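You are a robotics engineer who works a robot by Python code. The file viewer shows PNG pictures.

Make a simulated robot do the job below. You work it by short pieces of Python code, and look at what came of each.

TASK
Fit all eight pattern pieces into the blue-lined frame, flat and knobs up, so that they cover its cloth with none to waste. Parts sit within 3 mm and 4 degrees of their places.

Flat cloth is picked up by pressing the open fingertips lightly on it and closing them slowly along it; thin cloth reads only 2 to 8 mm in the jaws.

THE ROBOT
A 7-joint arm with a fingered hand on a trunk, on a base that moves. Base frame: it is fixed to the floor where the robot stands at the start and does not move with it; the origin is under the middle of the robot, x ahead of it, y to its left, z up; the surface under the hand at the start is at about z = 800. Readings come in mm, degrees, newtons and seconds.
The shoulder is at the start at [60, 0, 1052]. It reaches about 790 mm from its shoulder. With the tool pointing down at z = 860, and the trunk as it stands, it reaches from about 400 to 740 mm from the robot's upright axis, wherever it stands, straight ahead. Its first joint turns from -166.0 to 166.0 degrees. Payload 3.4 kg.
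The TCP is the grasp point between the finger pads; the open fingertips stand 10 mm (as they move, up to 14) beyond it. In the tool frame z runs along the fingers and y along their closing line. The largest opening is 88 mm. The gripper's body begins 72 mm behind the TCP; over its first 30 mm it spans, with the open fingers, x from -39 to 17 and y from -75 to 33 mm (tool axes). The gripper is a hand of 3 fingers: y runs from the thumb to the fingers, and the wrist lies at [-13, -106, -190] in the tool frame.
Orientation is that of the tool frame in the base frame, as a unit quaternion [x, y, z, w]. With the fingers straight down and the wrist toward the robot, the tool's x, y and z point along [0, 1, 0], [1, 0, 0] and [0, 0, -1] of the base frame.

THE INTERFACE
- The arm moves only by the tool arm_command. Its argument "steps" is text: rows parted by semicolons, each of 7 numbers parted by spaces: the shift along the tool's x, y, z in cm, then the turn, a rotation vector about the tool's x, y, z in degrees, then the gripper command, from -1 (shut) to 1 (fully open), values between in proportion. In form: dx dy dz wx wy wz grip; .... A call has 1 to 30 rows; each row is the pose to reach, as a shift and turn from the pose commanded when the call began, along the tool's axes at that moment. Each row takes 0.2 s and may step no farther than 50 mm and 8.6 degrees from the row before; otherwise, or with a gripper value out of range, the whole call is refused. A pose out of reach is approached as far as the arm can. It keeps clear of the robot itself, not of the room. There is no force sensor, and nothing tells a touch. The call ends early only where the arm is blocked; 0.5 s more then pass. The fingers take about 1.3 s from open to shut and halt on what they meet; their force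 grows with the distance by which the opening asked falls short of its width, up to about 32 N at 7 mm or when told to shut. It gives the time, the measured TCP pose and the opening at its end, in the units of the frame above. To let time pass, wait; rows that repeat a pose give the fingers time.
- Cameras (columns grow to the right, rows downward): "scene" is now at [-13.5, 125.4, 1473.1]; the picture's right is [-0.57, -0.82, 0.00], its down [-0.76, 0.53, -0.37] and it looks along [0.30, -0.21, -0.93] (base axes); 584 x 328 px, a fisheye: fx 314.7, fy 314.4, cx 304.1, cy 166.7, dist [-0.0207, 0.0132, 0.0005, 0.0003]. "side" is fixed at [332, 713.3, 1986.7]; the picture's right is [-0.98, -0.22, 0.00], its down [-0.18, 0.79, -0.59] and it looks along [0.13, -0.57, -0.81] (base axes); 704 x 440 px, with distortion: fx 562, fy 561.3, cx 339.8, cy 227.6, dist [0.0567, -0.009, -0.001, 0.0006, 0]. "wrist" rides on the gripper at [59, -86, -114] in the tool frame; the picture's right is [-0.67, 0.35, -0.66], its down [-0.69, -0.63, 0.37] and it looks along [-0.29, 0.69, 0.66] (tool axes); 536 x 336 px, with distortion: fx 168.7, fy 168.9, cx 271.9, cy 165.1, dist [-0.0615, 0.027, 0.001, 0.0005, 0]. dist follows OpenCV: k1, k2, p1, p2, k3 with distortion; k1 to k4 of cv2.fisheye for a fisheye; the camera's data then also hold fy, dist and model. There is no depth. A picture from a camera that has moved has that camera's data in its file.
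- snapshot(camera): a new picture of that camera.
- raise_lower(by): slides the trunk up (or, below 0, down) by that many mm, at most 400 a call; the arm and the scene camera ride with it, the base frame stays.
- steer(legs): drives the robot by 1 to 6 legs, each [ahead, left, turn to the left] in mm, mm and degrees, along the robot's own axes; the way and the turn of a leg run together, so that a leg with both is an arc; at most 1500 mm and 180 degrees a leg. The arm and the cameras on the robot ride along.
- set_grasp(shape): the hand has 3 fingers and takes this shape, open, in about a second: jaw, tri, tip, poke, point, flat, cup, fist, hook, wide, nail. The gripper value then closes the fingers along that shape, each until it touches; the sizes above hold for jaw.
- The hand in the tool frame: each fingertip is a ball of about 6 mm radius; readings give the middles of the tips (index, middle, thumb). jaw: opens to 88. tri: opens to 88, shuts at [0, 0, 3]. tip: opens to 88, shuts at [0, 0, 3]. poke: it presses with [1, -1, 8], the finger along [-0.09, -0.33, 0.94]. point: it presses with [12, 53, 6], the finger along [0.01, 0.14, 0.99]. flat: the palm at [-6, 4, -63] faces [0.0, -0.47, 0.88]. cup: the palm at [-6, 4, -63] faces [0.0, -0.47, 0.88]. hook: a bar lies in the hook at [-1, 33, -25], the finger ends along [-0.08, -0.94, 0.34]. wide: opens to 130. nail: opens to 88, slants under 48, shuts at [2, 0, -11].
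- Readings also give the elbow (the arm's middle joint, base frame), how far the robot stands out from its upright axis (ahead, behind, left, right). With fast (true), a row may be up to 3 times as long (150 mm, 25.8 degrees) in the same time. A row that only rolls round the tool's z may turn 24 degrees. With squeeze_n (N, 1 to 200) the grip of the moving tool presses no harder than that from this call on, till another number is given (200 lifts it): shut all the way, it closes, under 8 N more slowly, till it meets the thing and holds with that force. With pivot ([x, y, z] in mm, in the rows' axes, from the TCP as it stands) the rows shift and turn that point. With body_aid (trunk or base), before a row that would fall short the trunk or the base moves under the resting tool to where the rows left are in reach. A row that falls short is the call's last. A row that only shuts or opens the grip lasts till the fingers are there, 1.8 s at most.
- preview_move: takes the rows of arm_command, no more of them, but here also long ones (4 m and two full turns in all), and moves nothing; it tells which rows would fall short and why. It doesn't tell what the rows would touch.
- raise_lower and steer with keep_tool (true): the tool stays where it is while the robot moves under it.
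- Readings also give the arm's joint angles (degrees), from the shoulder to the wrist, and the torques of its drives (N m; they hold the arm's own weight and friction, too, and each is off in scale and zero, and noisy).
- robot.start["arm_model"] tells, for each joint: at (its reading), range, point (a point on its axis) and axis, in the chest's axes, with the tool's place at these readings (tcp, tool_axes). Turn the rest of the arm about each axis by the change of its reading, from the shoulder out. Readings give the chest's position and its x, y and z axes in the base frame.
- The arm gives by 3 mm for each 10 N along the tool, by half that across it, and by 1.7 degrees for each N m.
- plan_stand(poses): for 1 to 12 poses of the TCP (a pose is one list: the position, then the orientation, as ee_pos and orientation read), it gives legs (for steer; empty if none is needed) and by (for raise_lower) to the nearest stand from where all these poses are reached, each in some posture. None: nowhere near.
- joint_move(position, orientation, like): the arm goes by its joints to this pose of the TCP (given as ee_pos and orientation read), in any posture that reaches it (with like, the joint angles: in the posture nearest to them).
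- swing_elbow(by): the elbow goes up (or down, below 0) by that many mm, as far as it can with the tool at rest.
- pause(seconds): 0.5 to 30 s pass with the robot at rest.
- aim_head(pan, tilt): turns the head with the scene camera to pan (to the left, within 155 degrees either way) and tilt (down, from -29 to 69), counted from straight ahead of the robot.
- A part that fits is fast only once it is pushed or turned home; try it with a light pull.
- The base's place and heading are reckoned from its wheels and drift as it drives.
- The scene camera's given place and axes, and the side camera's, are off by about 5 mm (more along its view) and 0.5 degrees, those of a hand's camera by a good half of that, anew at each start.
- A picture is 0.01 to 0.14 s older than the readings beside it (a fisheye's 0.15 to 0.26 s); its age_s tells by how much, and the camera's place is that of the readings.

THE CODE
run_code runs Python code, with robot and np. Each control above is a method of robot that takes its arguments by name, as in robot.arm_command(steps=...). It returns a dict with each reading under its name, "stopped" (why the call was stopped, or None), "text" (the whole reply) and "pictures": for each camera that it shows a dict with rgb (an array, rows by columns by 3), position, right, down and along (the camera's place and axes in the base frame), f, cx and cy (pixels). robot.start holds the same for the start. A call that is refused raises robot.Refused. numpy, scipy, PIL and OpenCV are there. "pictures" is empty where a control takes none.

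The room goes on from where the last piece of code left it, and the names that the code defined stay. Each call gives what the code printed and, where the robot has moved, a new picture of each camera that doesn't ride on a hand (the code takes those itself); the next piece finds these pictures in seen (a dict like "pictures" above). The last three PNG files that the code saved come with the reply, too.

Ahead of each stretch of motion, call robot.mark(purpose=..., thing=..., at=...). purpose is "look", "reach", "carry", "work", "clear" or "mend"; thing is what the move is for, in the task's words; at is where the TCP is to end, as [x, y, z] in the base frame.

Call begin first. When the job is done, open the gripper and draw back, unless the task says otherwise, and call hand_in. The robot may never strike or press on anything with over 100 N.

Request:
begin()

```text
The code runs in /workdir/runs/start0.
t: 0.0
ee_pos: [462.5, -38.9, 1117.7]
orientation: [0.707, 0.707, 0.0, 0.0]
finger_gap: 87.6
shape: jaw
fingertips: [[4.1, 49.1, 2.0], [-9.0, 49.7, 2.3], [0.8, -49.8, 0.8]]
joint angles: [4.5, -9.7, -4.8, 107.1, 6.8, 46.1, -12.6]
joint torques: [0.39, -4.84, -0.04, -5.59, 0.12, -0.39, 0.04]
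elbow: [49.2, -3.1, 1313.1]
trunk travel left (down, up): [-525.0, 65.0]
robot x, y, heading: [-2.2, 2.0, -0.1]
stands out: [527.0, 245.0, 237.0, 237.0]
chest position: [-0.3, 0.5, 1052.5]
chest axes: [[1.0, 0.0, 0.0005], [0.0, 1.0, -0.0005], [-0.0005, 0.0005, 1.0]]
head pan, tilt: [-35.1, 68.3]
at 0 s; pictures: scene, side
```

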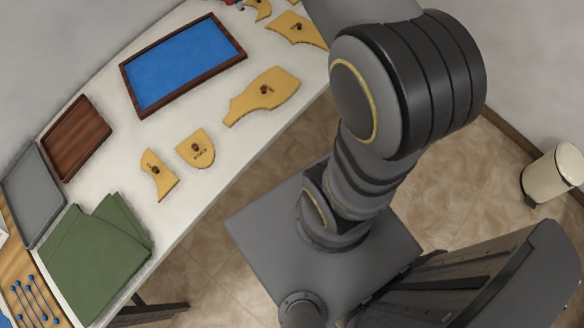

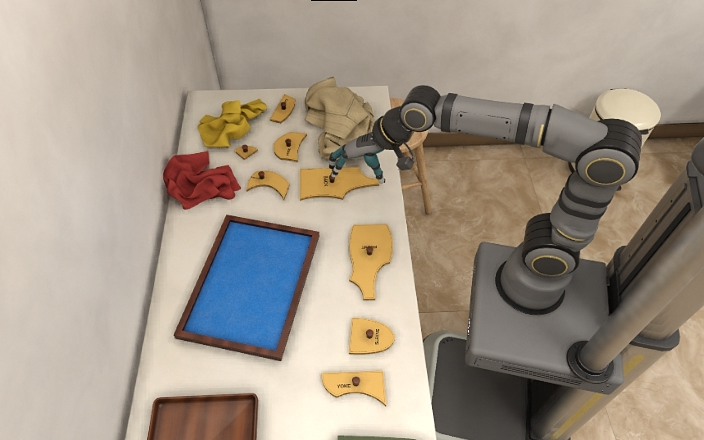

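```python
import os, json, cv2, pickle
from PIL import Image
print(os.getcwd())
print({k:(v if k!='pictures' else None) for k,v in robot.start.items()})
for k,p in robot.start['pictures'].items():
    print(k,{a:b for a,b in p.items() if a!='rgb'})
def save(name,rgb,s=1,crop=None):
    im=np.array(rgb)
    if crop: im=im[crop[1]:crop[3],crop[0]:crop[2]]
    if s!=1: im=cv2.resize(im,None,fx=s,fy=s,interpolation=cv2.INTER_CUBIC)
    Image.fromarray(im.astype(np.uint8)).save(name)
save('side0.png',robot.start['pictures']['side']['rgb'],4,(150,70,430,420))
w=robot.snapshot(camera='wrist')
print(w.keys())
w=w['pictures']['wrist']
print({a:b for a,b in w.items() if a!='rgb'})
save('w0.png',w['rgb'],2.5)
save('sc0.png',robot.start['pictures']['scene']['rgb'],2.5)
```

```text
/workdir/runs/start0
{'stopped': None, 'text': 't: 0.0\nee_pos: [462.5, -38.9, 1117.7]\norientation: [0.707, 0.707, 0.0, 0.0]\nfinger_gap: 87.6\nshape: jaw\nfingertips: [[4.1, 49.1, 2.0], [-9.0, 49.7, 2.3], [0.8, -49.8, 0.8]]\njoint angles: [4.5, -9.7, -4.8, 107.1, 6.8, 46.1, -12.6]\njoint torques: [0.39, -4.84, -0.04, -5.59, 0.12, -0.39, 0.04]\nelbow: [49.2, -3.1, 1313.1]\ntrunk travel left (down, up): [-525.0, 65.0]\nrobot x, y, heading: [-2.2, 2.0, -0.1]\nstands out: [527.0, 245.0, 237.0, 237.0]\nchest position: [-0.3, 0.5, 1052.5]\nchest axes: [[1.0, 0.0, 0.0005], [0.0, 1.0, -0.0005], [-0.0005, 0.0005, 1.0]]\nhead pan, tilt: [-35.1, 68.3]', 't': 0.0, 'ee_pos': [462.5, -38.9, 1117.7], 'orientation': [0.707, 0.707, 0.0, 0.0], 'finger_gap': 87.6, 'shape': 'jaw', 'fingertips': [[4.1, 49.1, 2.0], [-9.0, 49.7, 2.3], [0.8, -49.8, 0.8]], 'joint angles': [4.5, -9.7, -4.8, 107.1, 6.8, 46.1, -12.6], 'joint torques': [0.39, -4.84, -0.04, -5.59, 0.12, -0.39, 0.04], 'elbow': [49.2, -3.1, 1313.1], 'trunk travel left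 (down, up)': [-525.0, 65.0], 'robot x, y, heading': [-2.2, 2.0, -0.1], 'stands out': [527.0, 245.0, 237.0, 237.0], 'chest position': [-0.3, 0.5, 1052.5], 'chest axes': [[1.0, 0.0, 0.0005], [0.0, 1.0, -0.0005], [-0.0005, 0.0005, 1.0]], 'head pan, tilt': [-35.1, 68.3], 'pictures': None, 'arm_model': {'at': [4.47, -9.69, -4.84, 107.13, 6.79, 46.14, -12.61], 'range': [[-164.0, 164.0], [-84.0, 118.0], [-147.0, 147.0], [2.0, 147.0], [-164.0, 164.0], [-115.0, 115.0], [-172.0, 172.0]], 'point': [[60.5, -0.4, -153.2], [60.6, -0.5, 0.3], [47.5, 0.5, 77.3], [50.3, -2.7, 262.7], [151.9, -19.6, 283.7], [358.7, -52.8, 256.1], [400.8, -52.8, 200.2]], 'axis': [[-0.0005, 0.0005, -1.0], [0.078, 0.997, 0.0004], [-0.1673, 0.0127, 0.9858], [0.1606, 0.9869, 0.0146], [0.9789, -0.1574, -0.1306], [0.1745, 0.9758, 0.1317], [0.6014, 0.0003, -0.7989]], 'slides': [False, False, False, False, False, False, False], 'tcp': [464.5, -40.0, 66.3], 'tool_axes': [[0.0001, 1.0, 0.0005], [1.0, -0.0001, -0.0005], [-0.0005, 0.0005, -1.0]]}}
scene {'position': array([ -13.5,  125.4, 1473.1]), 'right': array([-5.745e-01, -8.185e-01,  1.000e-04]), 'down': array([-0.7603,  0.5336, -0.3705]), 'along': array([ 0.3032, -0.2129, -0.9288]), 'f': 314.7, 'cx': 304.1, 'cy': 166.7, 'fy': 314.4, 'dist': array([-0.0207,  0.0132,  0.0005,  0.0003]), 'model': 'fisheye', 'age_s': 0.224}
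wrist {'position': array([ 376.8,   20.2, 1231.8]), 'right': array([ 0.3472, -0.6702,  0.656 ]), 'down': array([-0.6301, -0.6848, -0.3661]), 'along': array([ 0.6946, -0.2862, -0.66  ]), 'f': 168.7, 'cx': 271.9, 'cy': 165.1, 'fy': 168.9, 'dist': array([-0.0615,  0.027 ,  0.001 ,  0.0005,  0.    ]), 'model': 'radial', 'age_s': 0.043}
side {'position': array([ 332. ,  713.3, 1986.7]), 'right': array([-0.9762, -0.2169,  0.    ]), 'down': array([-0.1756,  0.7901, -0.5873]), 'along': array([ 0.1274, -0.5733, -0.8094]), 'f': 562.0, 'cx': 339.8, 'cy': 227.6, 'fy': 561.3, 'dist': array([ 0.0567, -0.009 , -0.001 ,  0.0006,  0.    ]), 'model': 'radial', 'age_s': 0.045}
dict_keys(['stopped', 'text', 'taken', 'pictures'])
{'position': array([ 376.8,   20.2, 1231.8]), 'right': array([ 0.3472, -0.6702,  0.656 ]), 'down': array([-0.6301, -0.6848, -0.3661]), 'along': array([ 0.6946, -0.2862, -0.66  ]), 'f': 168.7, 'cx': 271.9, 'cy': 165.1, 'fy': 168.9, 'dist': array([-0.0615,  0.027 ,  0.001 ,  0.0005,  0.    ]), 'model': 'radial', 'age_s': 0.043}
at 0 s; pictures: side0.png, w0.png, sc0.png
```

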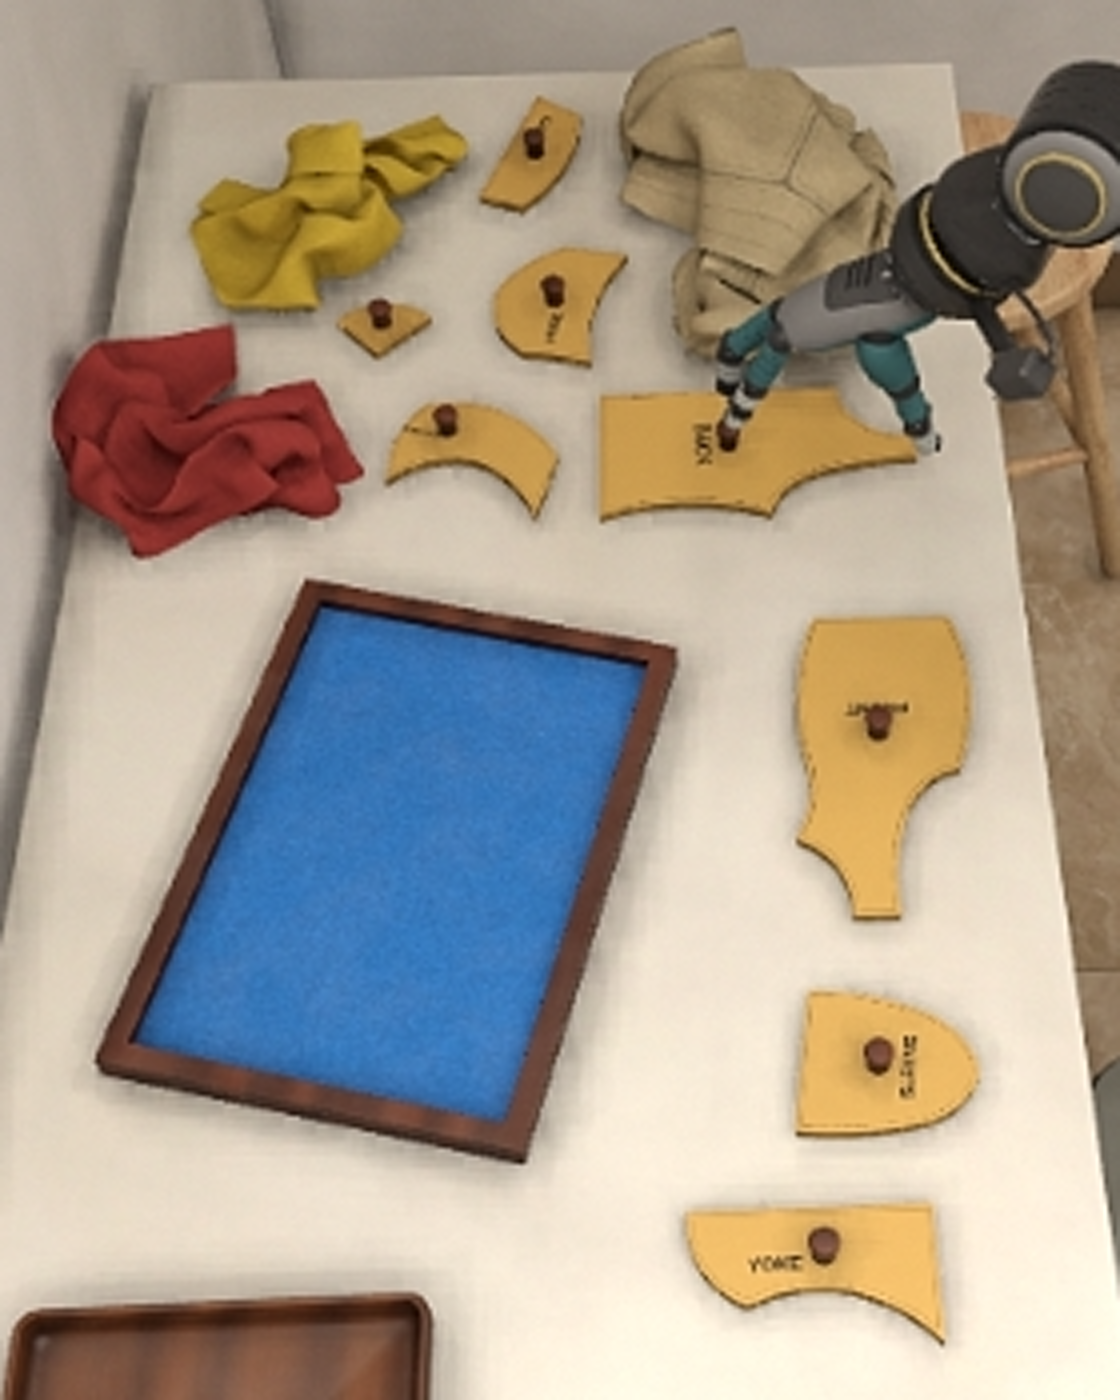

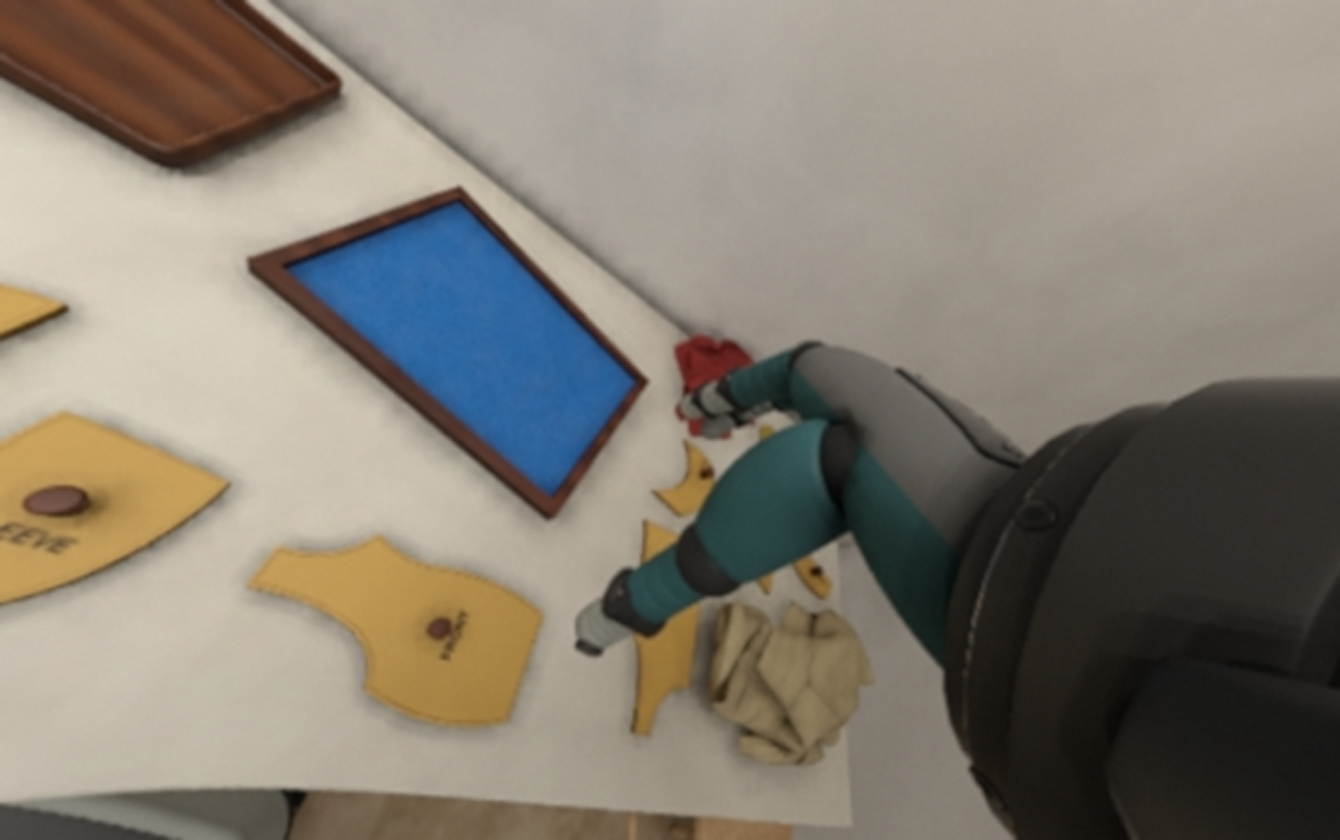

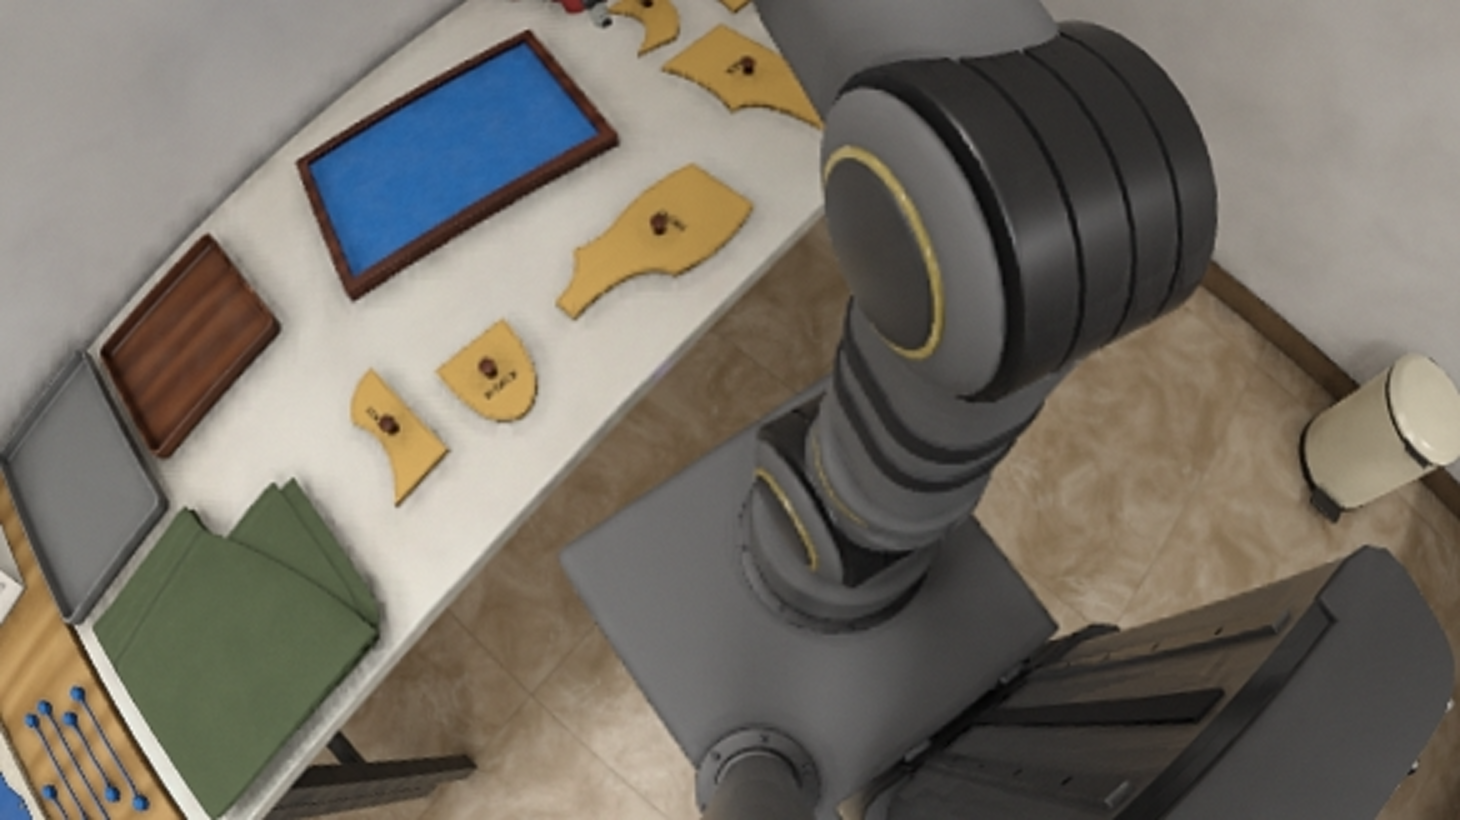

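```python
from scipy.spatial.transform import Rotation as Rot
def camR(c): 
    R=np.array([c['right'],c['down'],c['along']],float)
    u,s,vt=np.linalg.svd(R); return u@vt
def project(c,P):
    P=np.asarray(P,float); sh=P.shape[:-1]
    X=(P.reshape(-1,3)-c['position'])@camR(c).T
    d=c['dist']
    if c['model']=='fisheye':
        r=np.hypot(X[:,0],X[:,1]); th=np.arctan2(r,X[:,2])
        td=th*(1+d[0]*th**2+d[1]*th**4+d[2]*th**6+d[3]*th**8)
        x=X[:,0]/np.maximum(r,1e-9)*td; y=X[:,1]/np.maximum(r,1e-9)*td
    else:
        z=np.maximum(X[:,2],1e-3)
        a=X[:,0]/z; b=X[:,1]/z; r2=a*a+b*b
        k=1+d[0]*r2+d[1]*r2**2+d[4]*r2**3
        x=a*k+2*d[2]*a*b+d[3]*(r2+2*a*a); y=b*k+d[2]*(r2+2*b*b)+2*d[3]*a*b
    return np.stack([c['f']*x+c['cx'],c['fy']*y+c['cy']],-1).reshape(*sh,2)
def rays(c,uv):
    uv=np.asarray(uv,float).reshape(-1,2)
    x=(uv[:,0]-c['cx'])/c['f']; y=(uv[:,1]-c['cy'])/c['fy']; d=c['dist']
    if c['model']=='fisheye':
        td=np.hypot(x,y); th=td.copy()
        for i in range(30): th=td/(1+d[0]*th**2+d[1]*th**4+d[2]*th**6+d[3]*th**8)
        s=np.sin(th)/np.maximum(td,1e-9)
        V=np.stack([x*s,y*s,np.cos(th)],-1)
    else:
        a=x.copy(); b=y.copy()
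        for i in range(60):
            r2=a*a+b*b; k=1+d[0]*r2+d[1]*r2**2+d[4]*r2**3
            a=0.5*a+0.5*(x-2*d[2]*a*b-d[3]*(r2+2*a*a))/k; b=0.5*b+0.5*(y-d[2]*(r2+2*b*b)-2*d[3]*a*b)/k
        V=np.stack([a,b,np.ones_like(a)],-1); V/=np.linalg.norm(V,axis=1)[:,None]
    return V@camR(c)
def onz(c,uv,z):
    V=rays(c,uv); t=(z-c['position'][2])/V[:,2]
    return c['position']+V*t[:,None]
def ortho(c,z,x0,x1,y0,y1,s=2,img=None,interp=cv2.INTER_CUBIC):
    # picture: up = +x, left = +y
    xs=x1-np.arange(int((x1-x0)*s))/s; ys=y1-np.arange(int((y1-y0)*s))/s
    X,Y=np.meshgrid(xs,ys,indexing='ij')
    uv=project(c,np.stack([X,Y,np.full_like(X,z)],-1)).astype(np.float32)
    return cv2.remap(np.asarray(c['rgb'] if img is None else img),uv[...,0],uv[...,1],interp)
def avg(cam,n=8):
    L=[robot.snapshot(camera=cam)['pictures'][cam] for i in range(n)]
    c=dict(L[0]); A=np.array([l['rgb'] for l in L],float)
    c['rgb']=A.mean(0).astype(np.float32); c['sd']=A.std(0).mean()
    return c
S0=avg('side'); C0=avg('scene'); W0=avg('wrist')
print(S0['sd'],C0['sd'],W0['sd'])
def sv(name,im): Image.fromarray(np.clip(im,0,255).astype(np.uint8)).save(name)
for n,c in [('s',S0),('c',C0),('w',W0)]:
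    sv(f'o_{n}.png',ortho(c,803,230,800,-650,400,1.4))
```

```text
0.7475786905699618 0.6907755095584135 4.037948062205589
at 0 s; pictures: o_s.png, o_c.png, o_w.png
```

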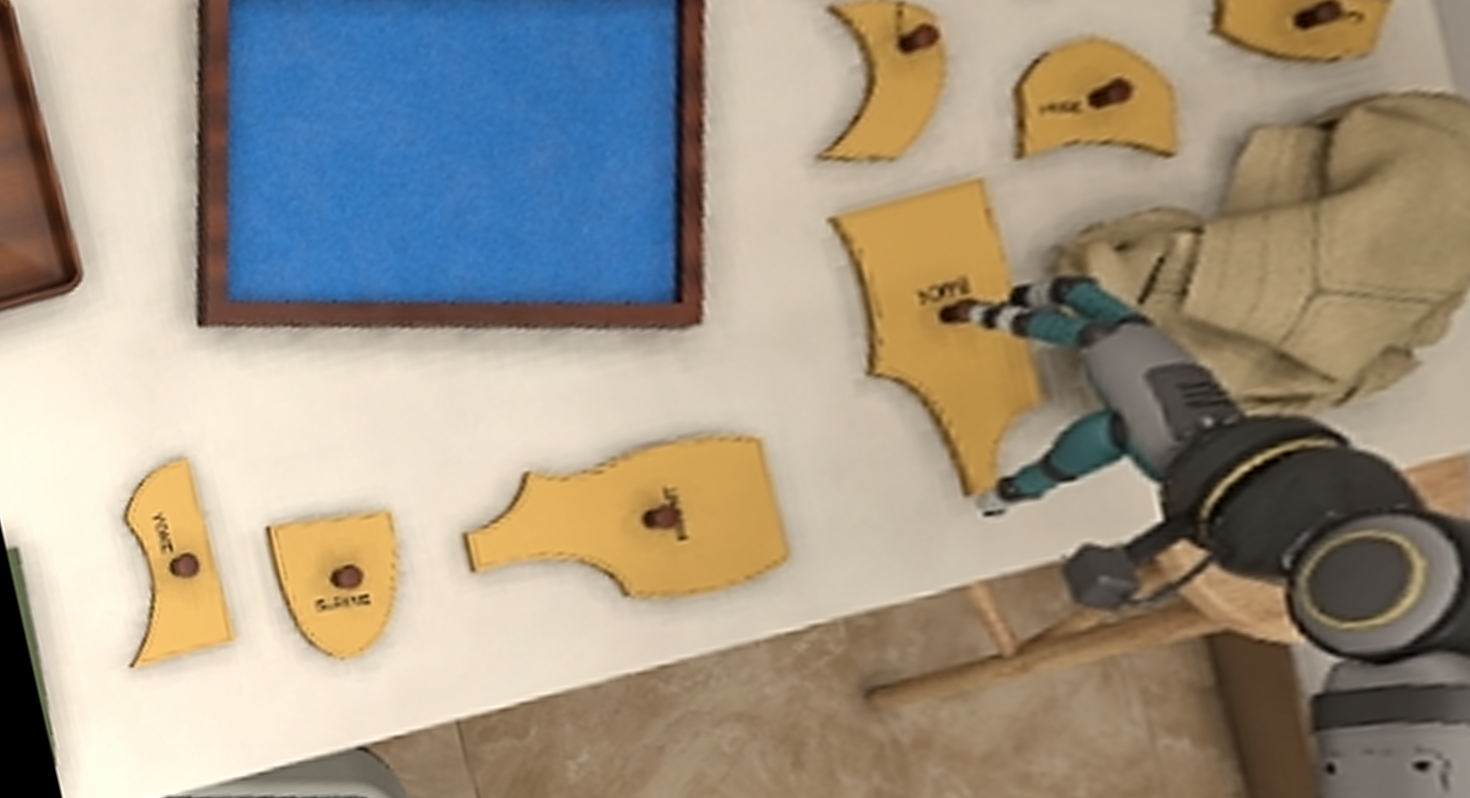

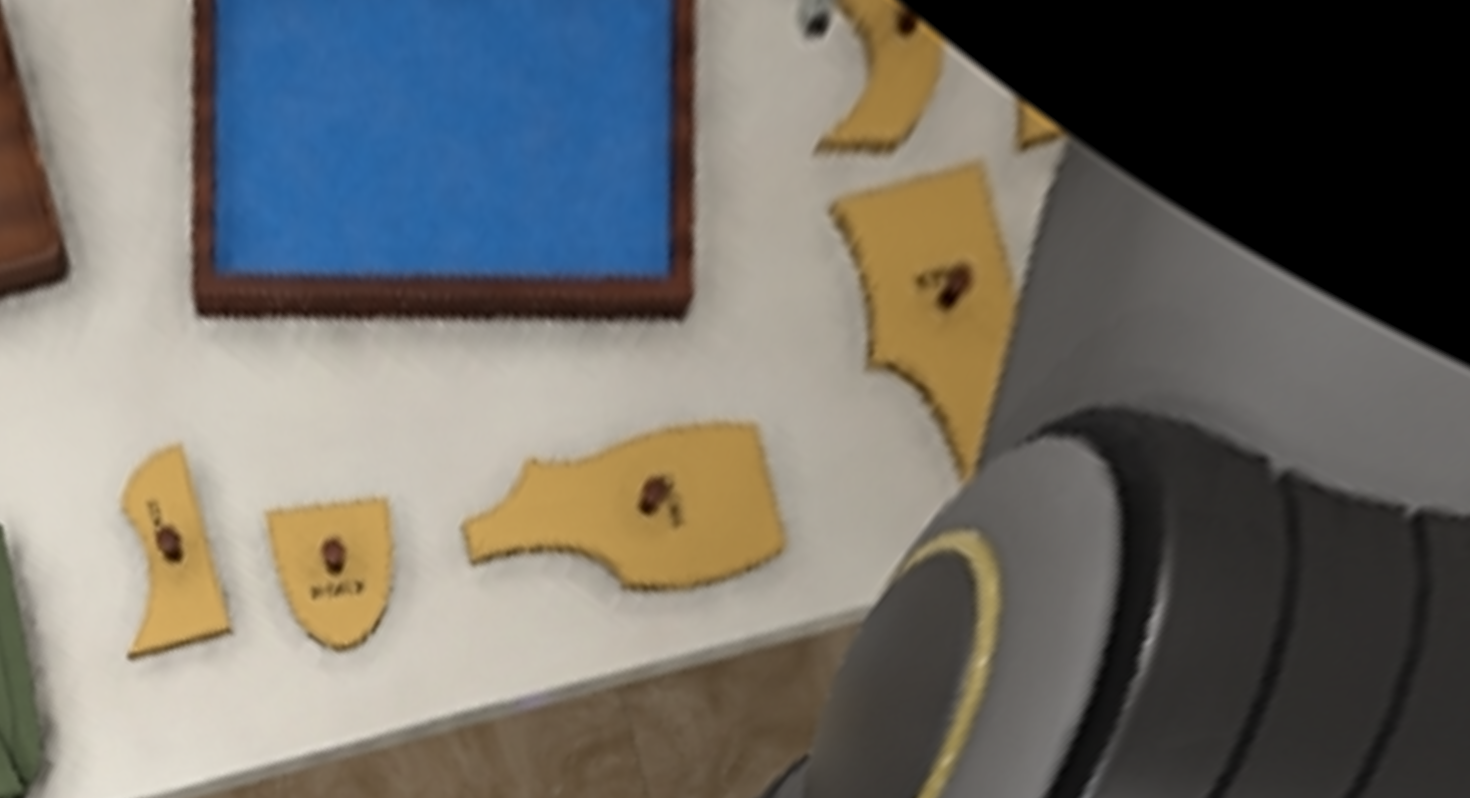

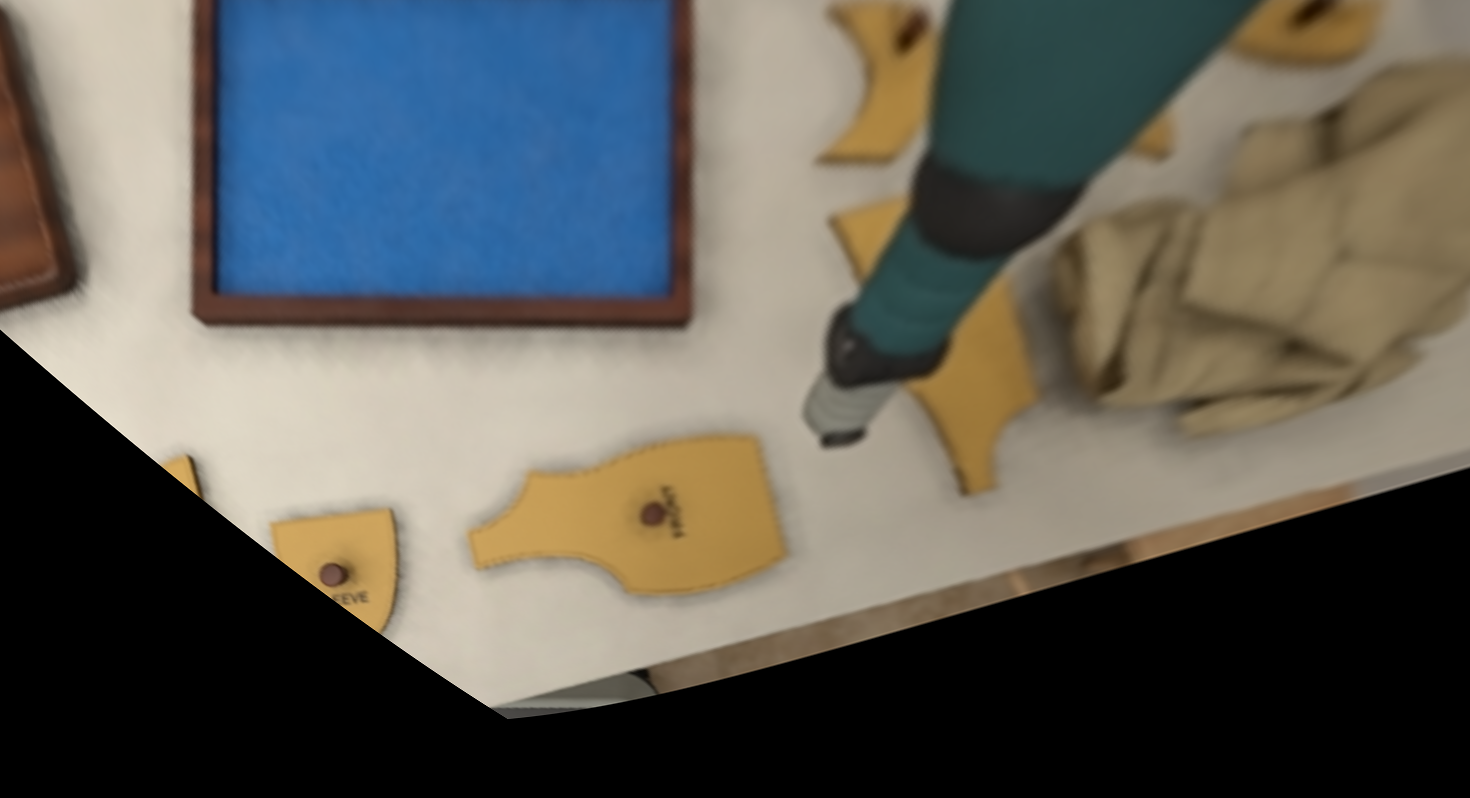

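```python
sv('o_s.png',ortho(S0,803,280,950,-660,380,1.5))
sv('o_c.png',ortho(C0,803,280,950,-660,380,1.5))
sv('o_s2.png',ortho(S0,803,420,950,-660,-140,2.5))
```

```text
at 0 s; pictures: o_s.png, o_c.png, o_s2.png
```

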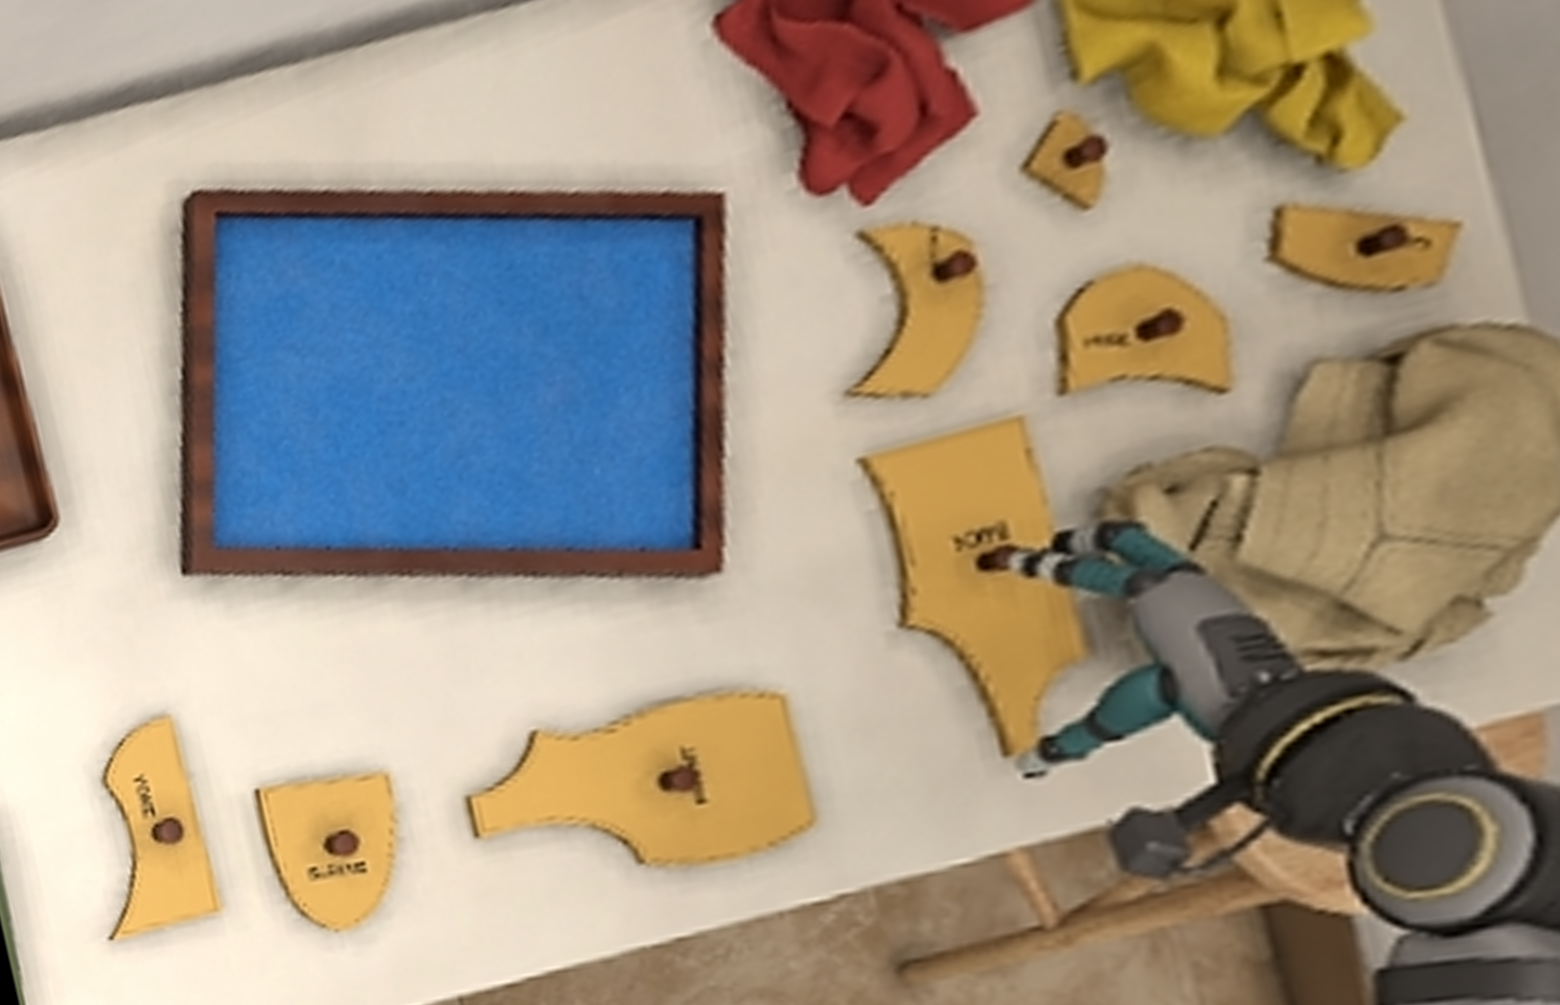

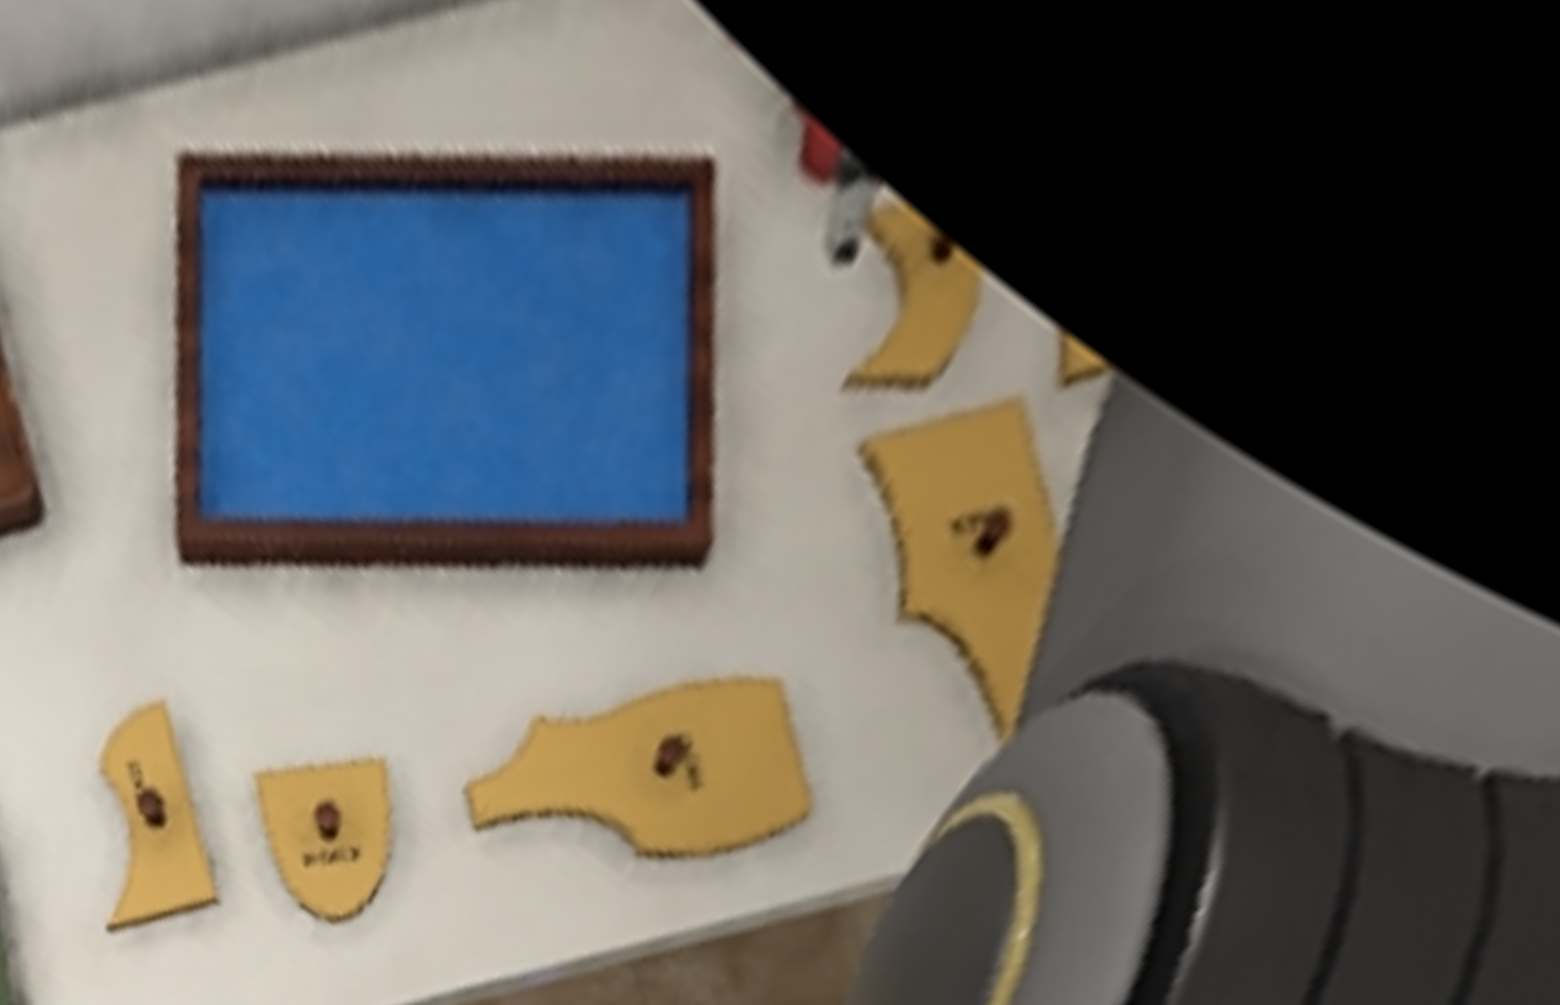

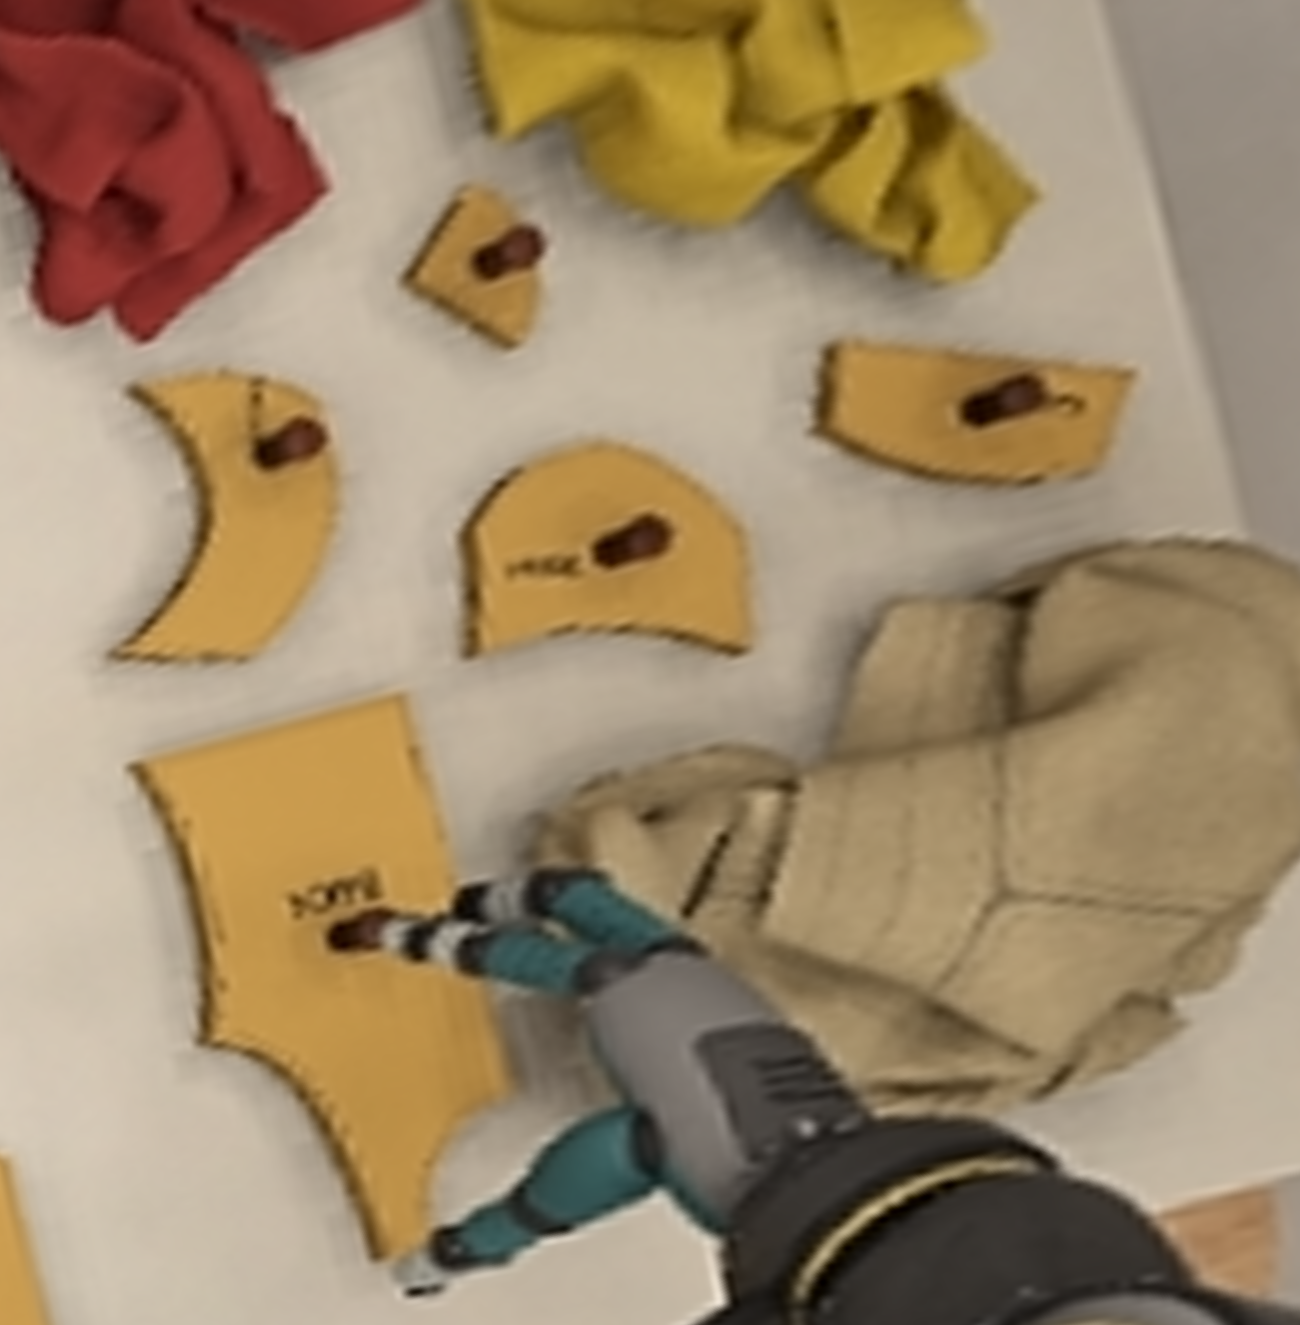

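```python
def tri(obs):
    A=np.zeros((3,3)); b=np.zeros(3); L=[]
    for c,uv in obs:
        v=rays(c,[uv])[0]; M=np.eye(3)-np.outer(v,v); A+=M; b+=M@c['position']; L.append((M,c['position']))
    P=np.linalg.solve(A,b)
    return P,[round(float(np.linalg.norm(M@(P-p))),1) for M,p in L]
save('a.png',S0['rgb'].clip(0,255),4,(400,200,704,440))
save('b.png',C0['rgb'].clip(0,255),4,(100,100,460,328))
print(tri([(S0,(467,355)),(C0,(225,222))]))
```

```text
(array([176.31016331, 185.22266337, 867.62301262]), [1.4, 1.4])
at 0 s; pictures: a.png, b.png
```

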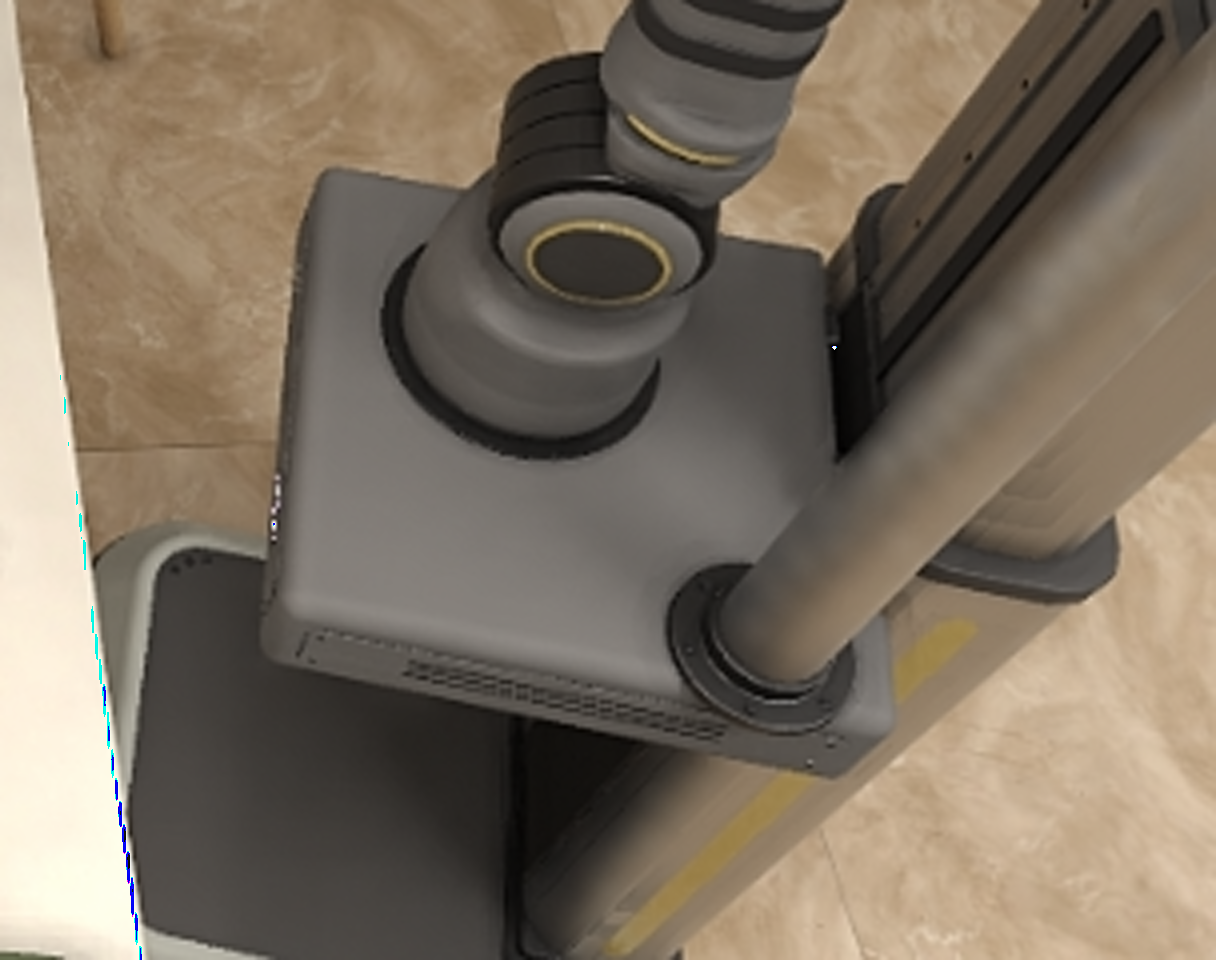

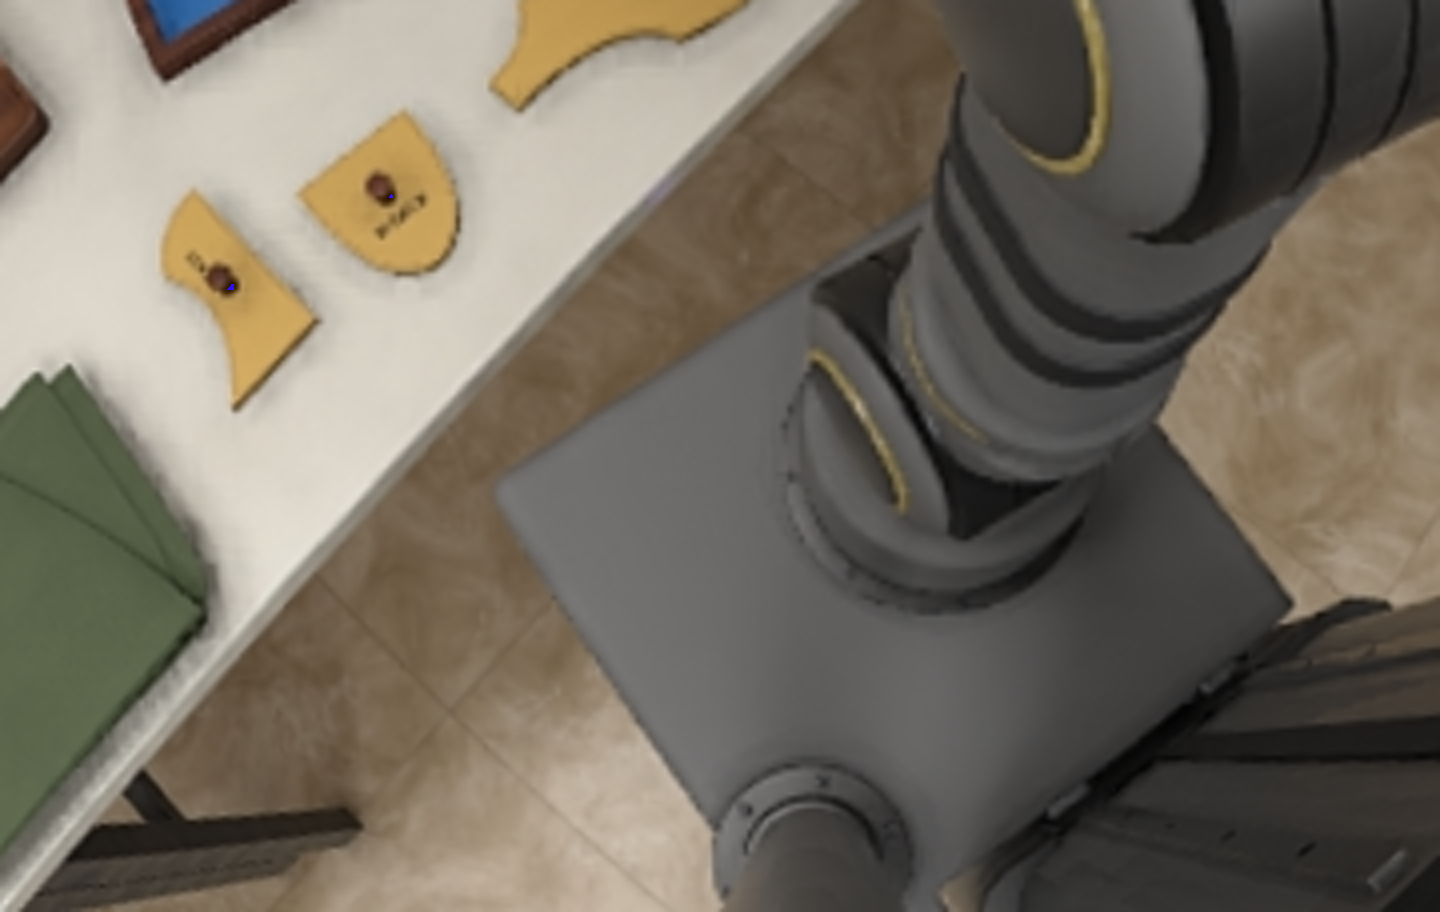

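```python
print(tri([(S0,(471.3,351.3)),(C0,(224.3,221.8))]))
def save(name,rgb,s=1,crop=None,interp=cv2.INTER_CUBIC):
    im=np.array(rgb)
    if crop: im=im[crop[1]:crop[3],crop[0]:crop[2]]
    if s!=1: im=cv2.resize(im,None,fx=s,fy=s,interpolation=interp)
    sv(name,im)
S0=avg('side',16)
save('a.png',S0['rgb'],10,(225,85,395,210),cv2.INTER_NEAREST)
save('b.png',S0['rgb'],7,(310,215,410,415),cv2.INTER_NEAREST)
import matplotlib; print(matplotlib.__version__)
```

```text
(array([171.14860597, 184.31827222, 887.34107044]), [1.5, 1.5])
Traceback (most recent call last):
  File "code5", line 11, in <module>
    import matplotlib; print(matplotlib.__version__)
    ^^^^^^^^^^^^^^^^^
ModuleNotFoundError: No module named 'matplotlib'
at 0 s; pictures: a.png, b.png
```

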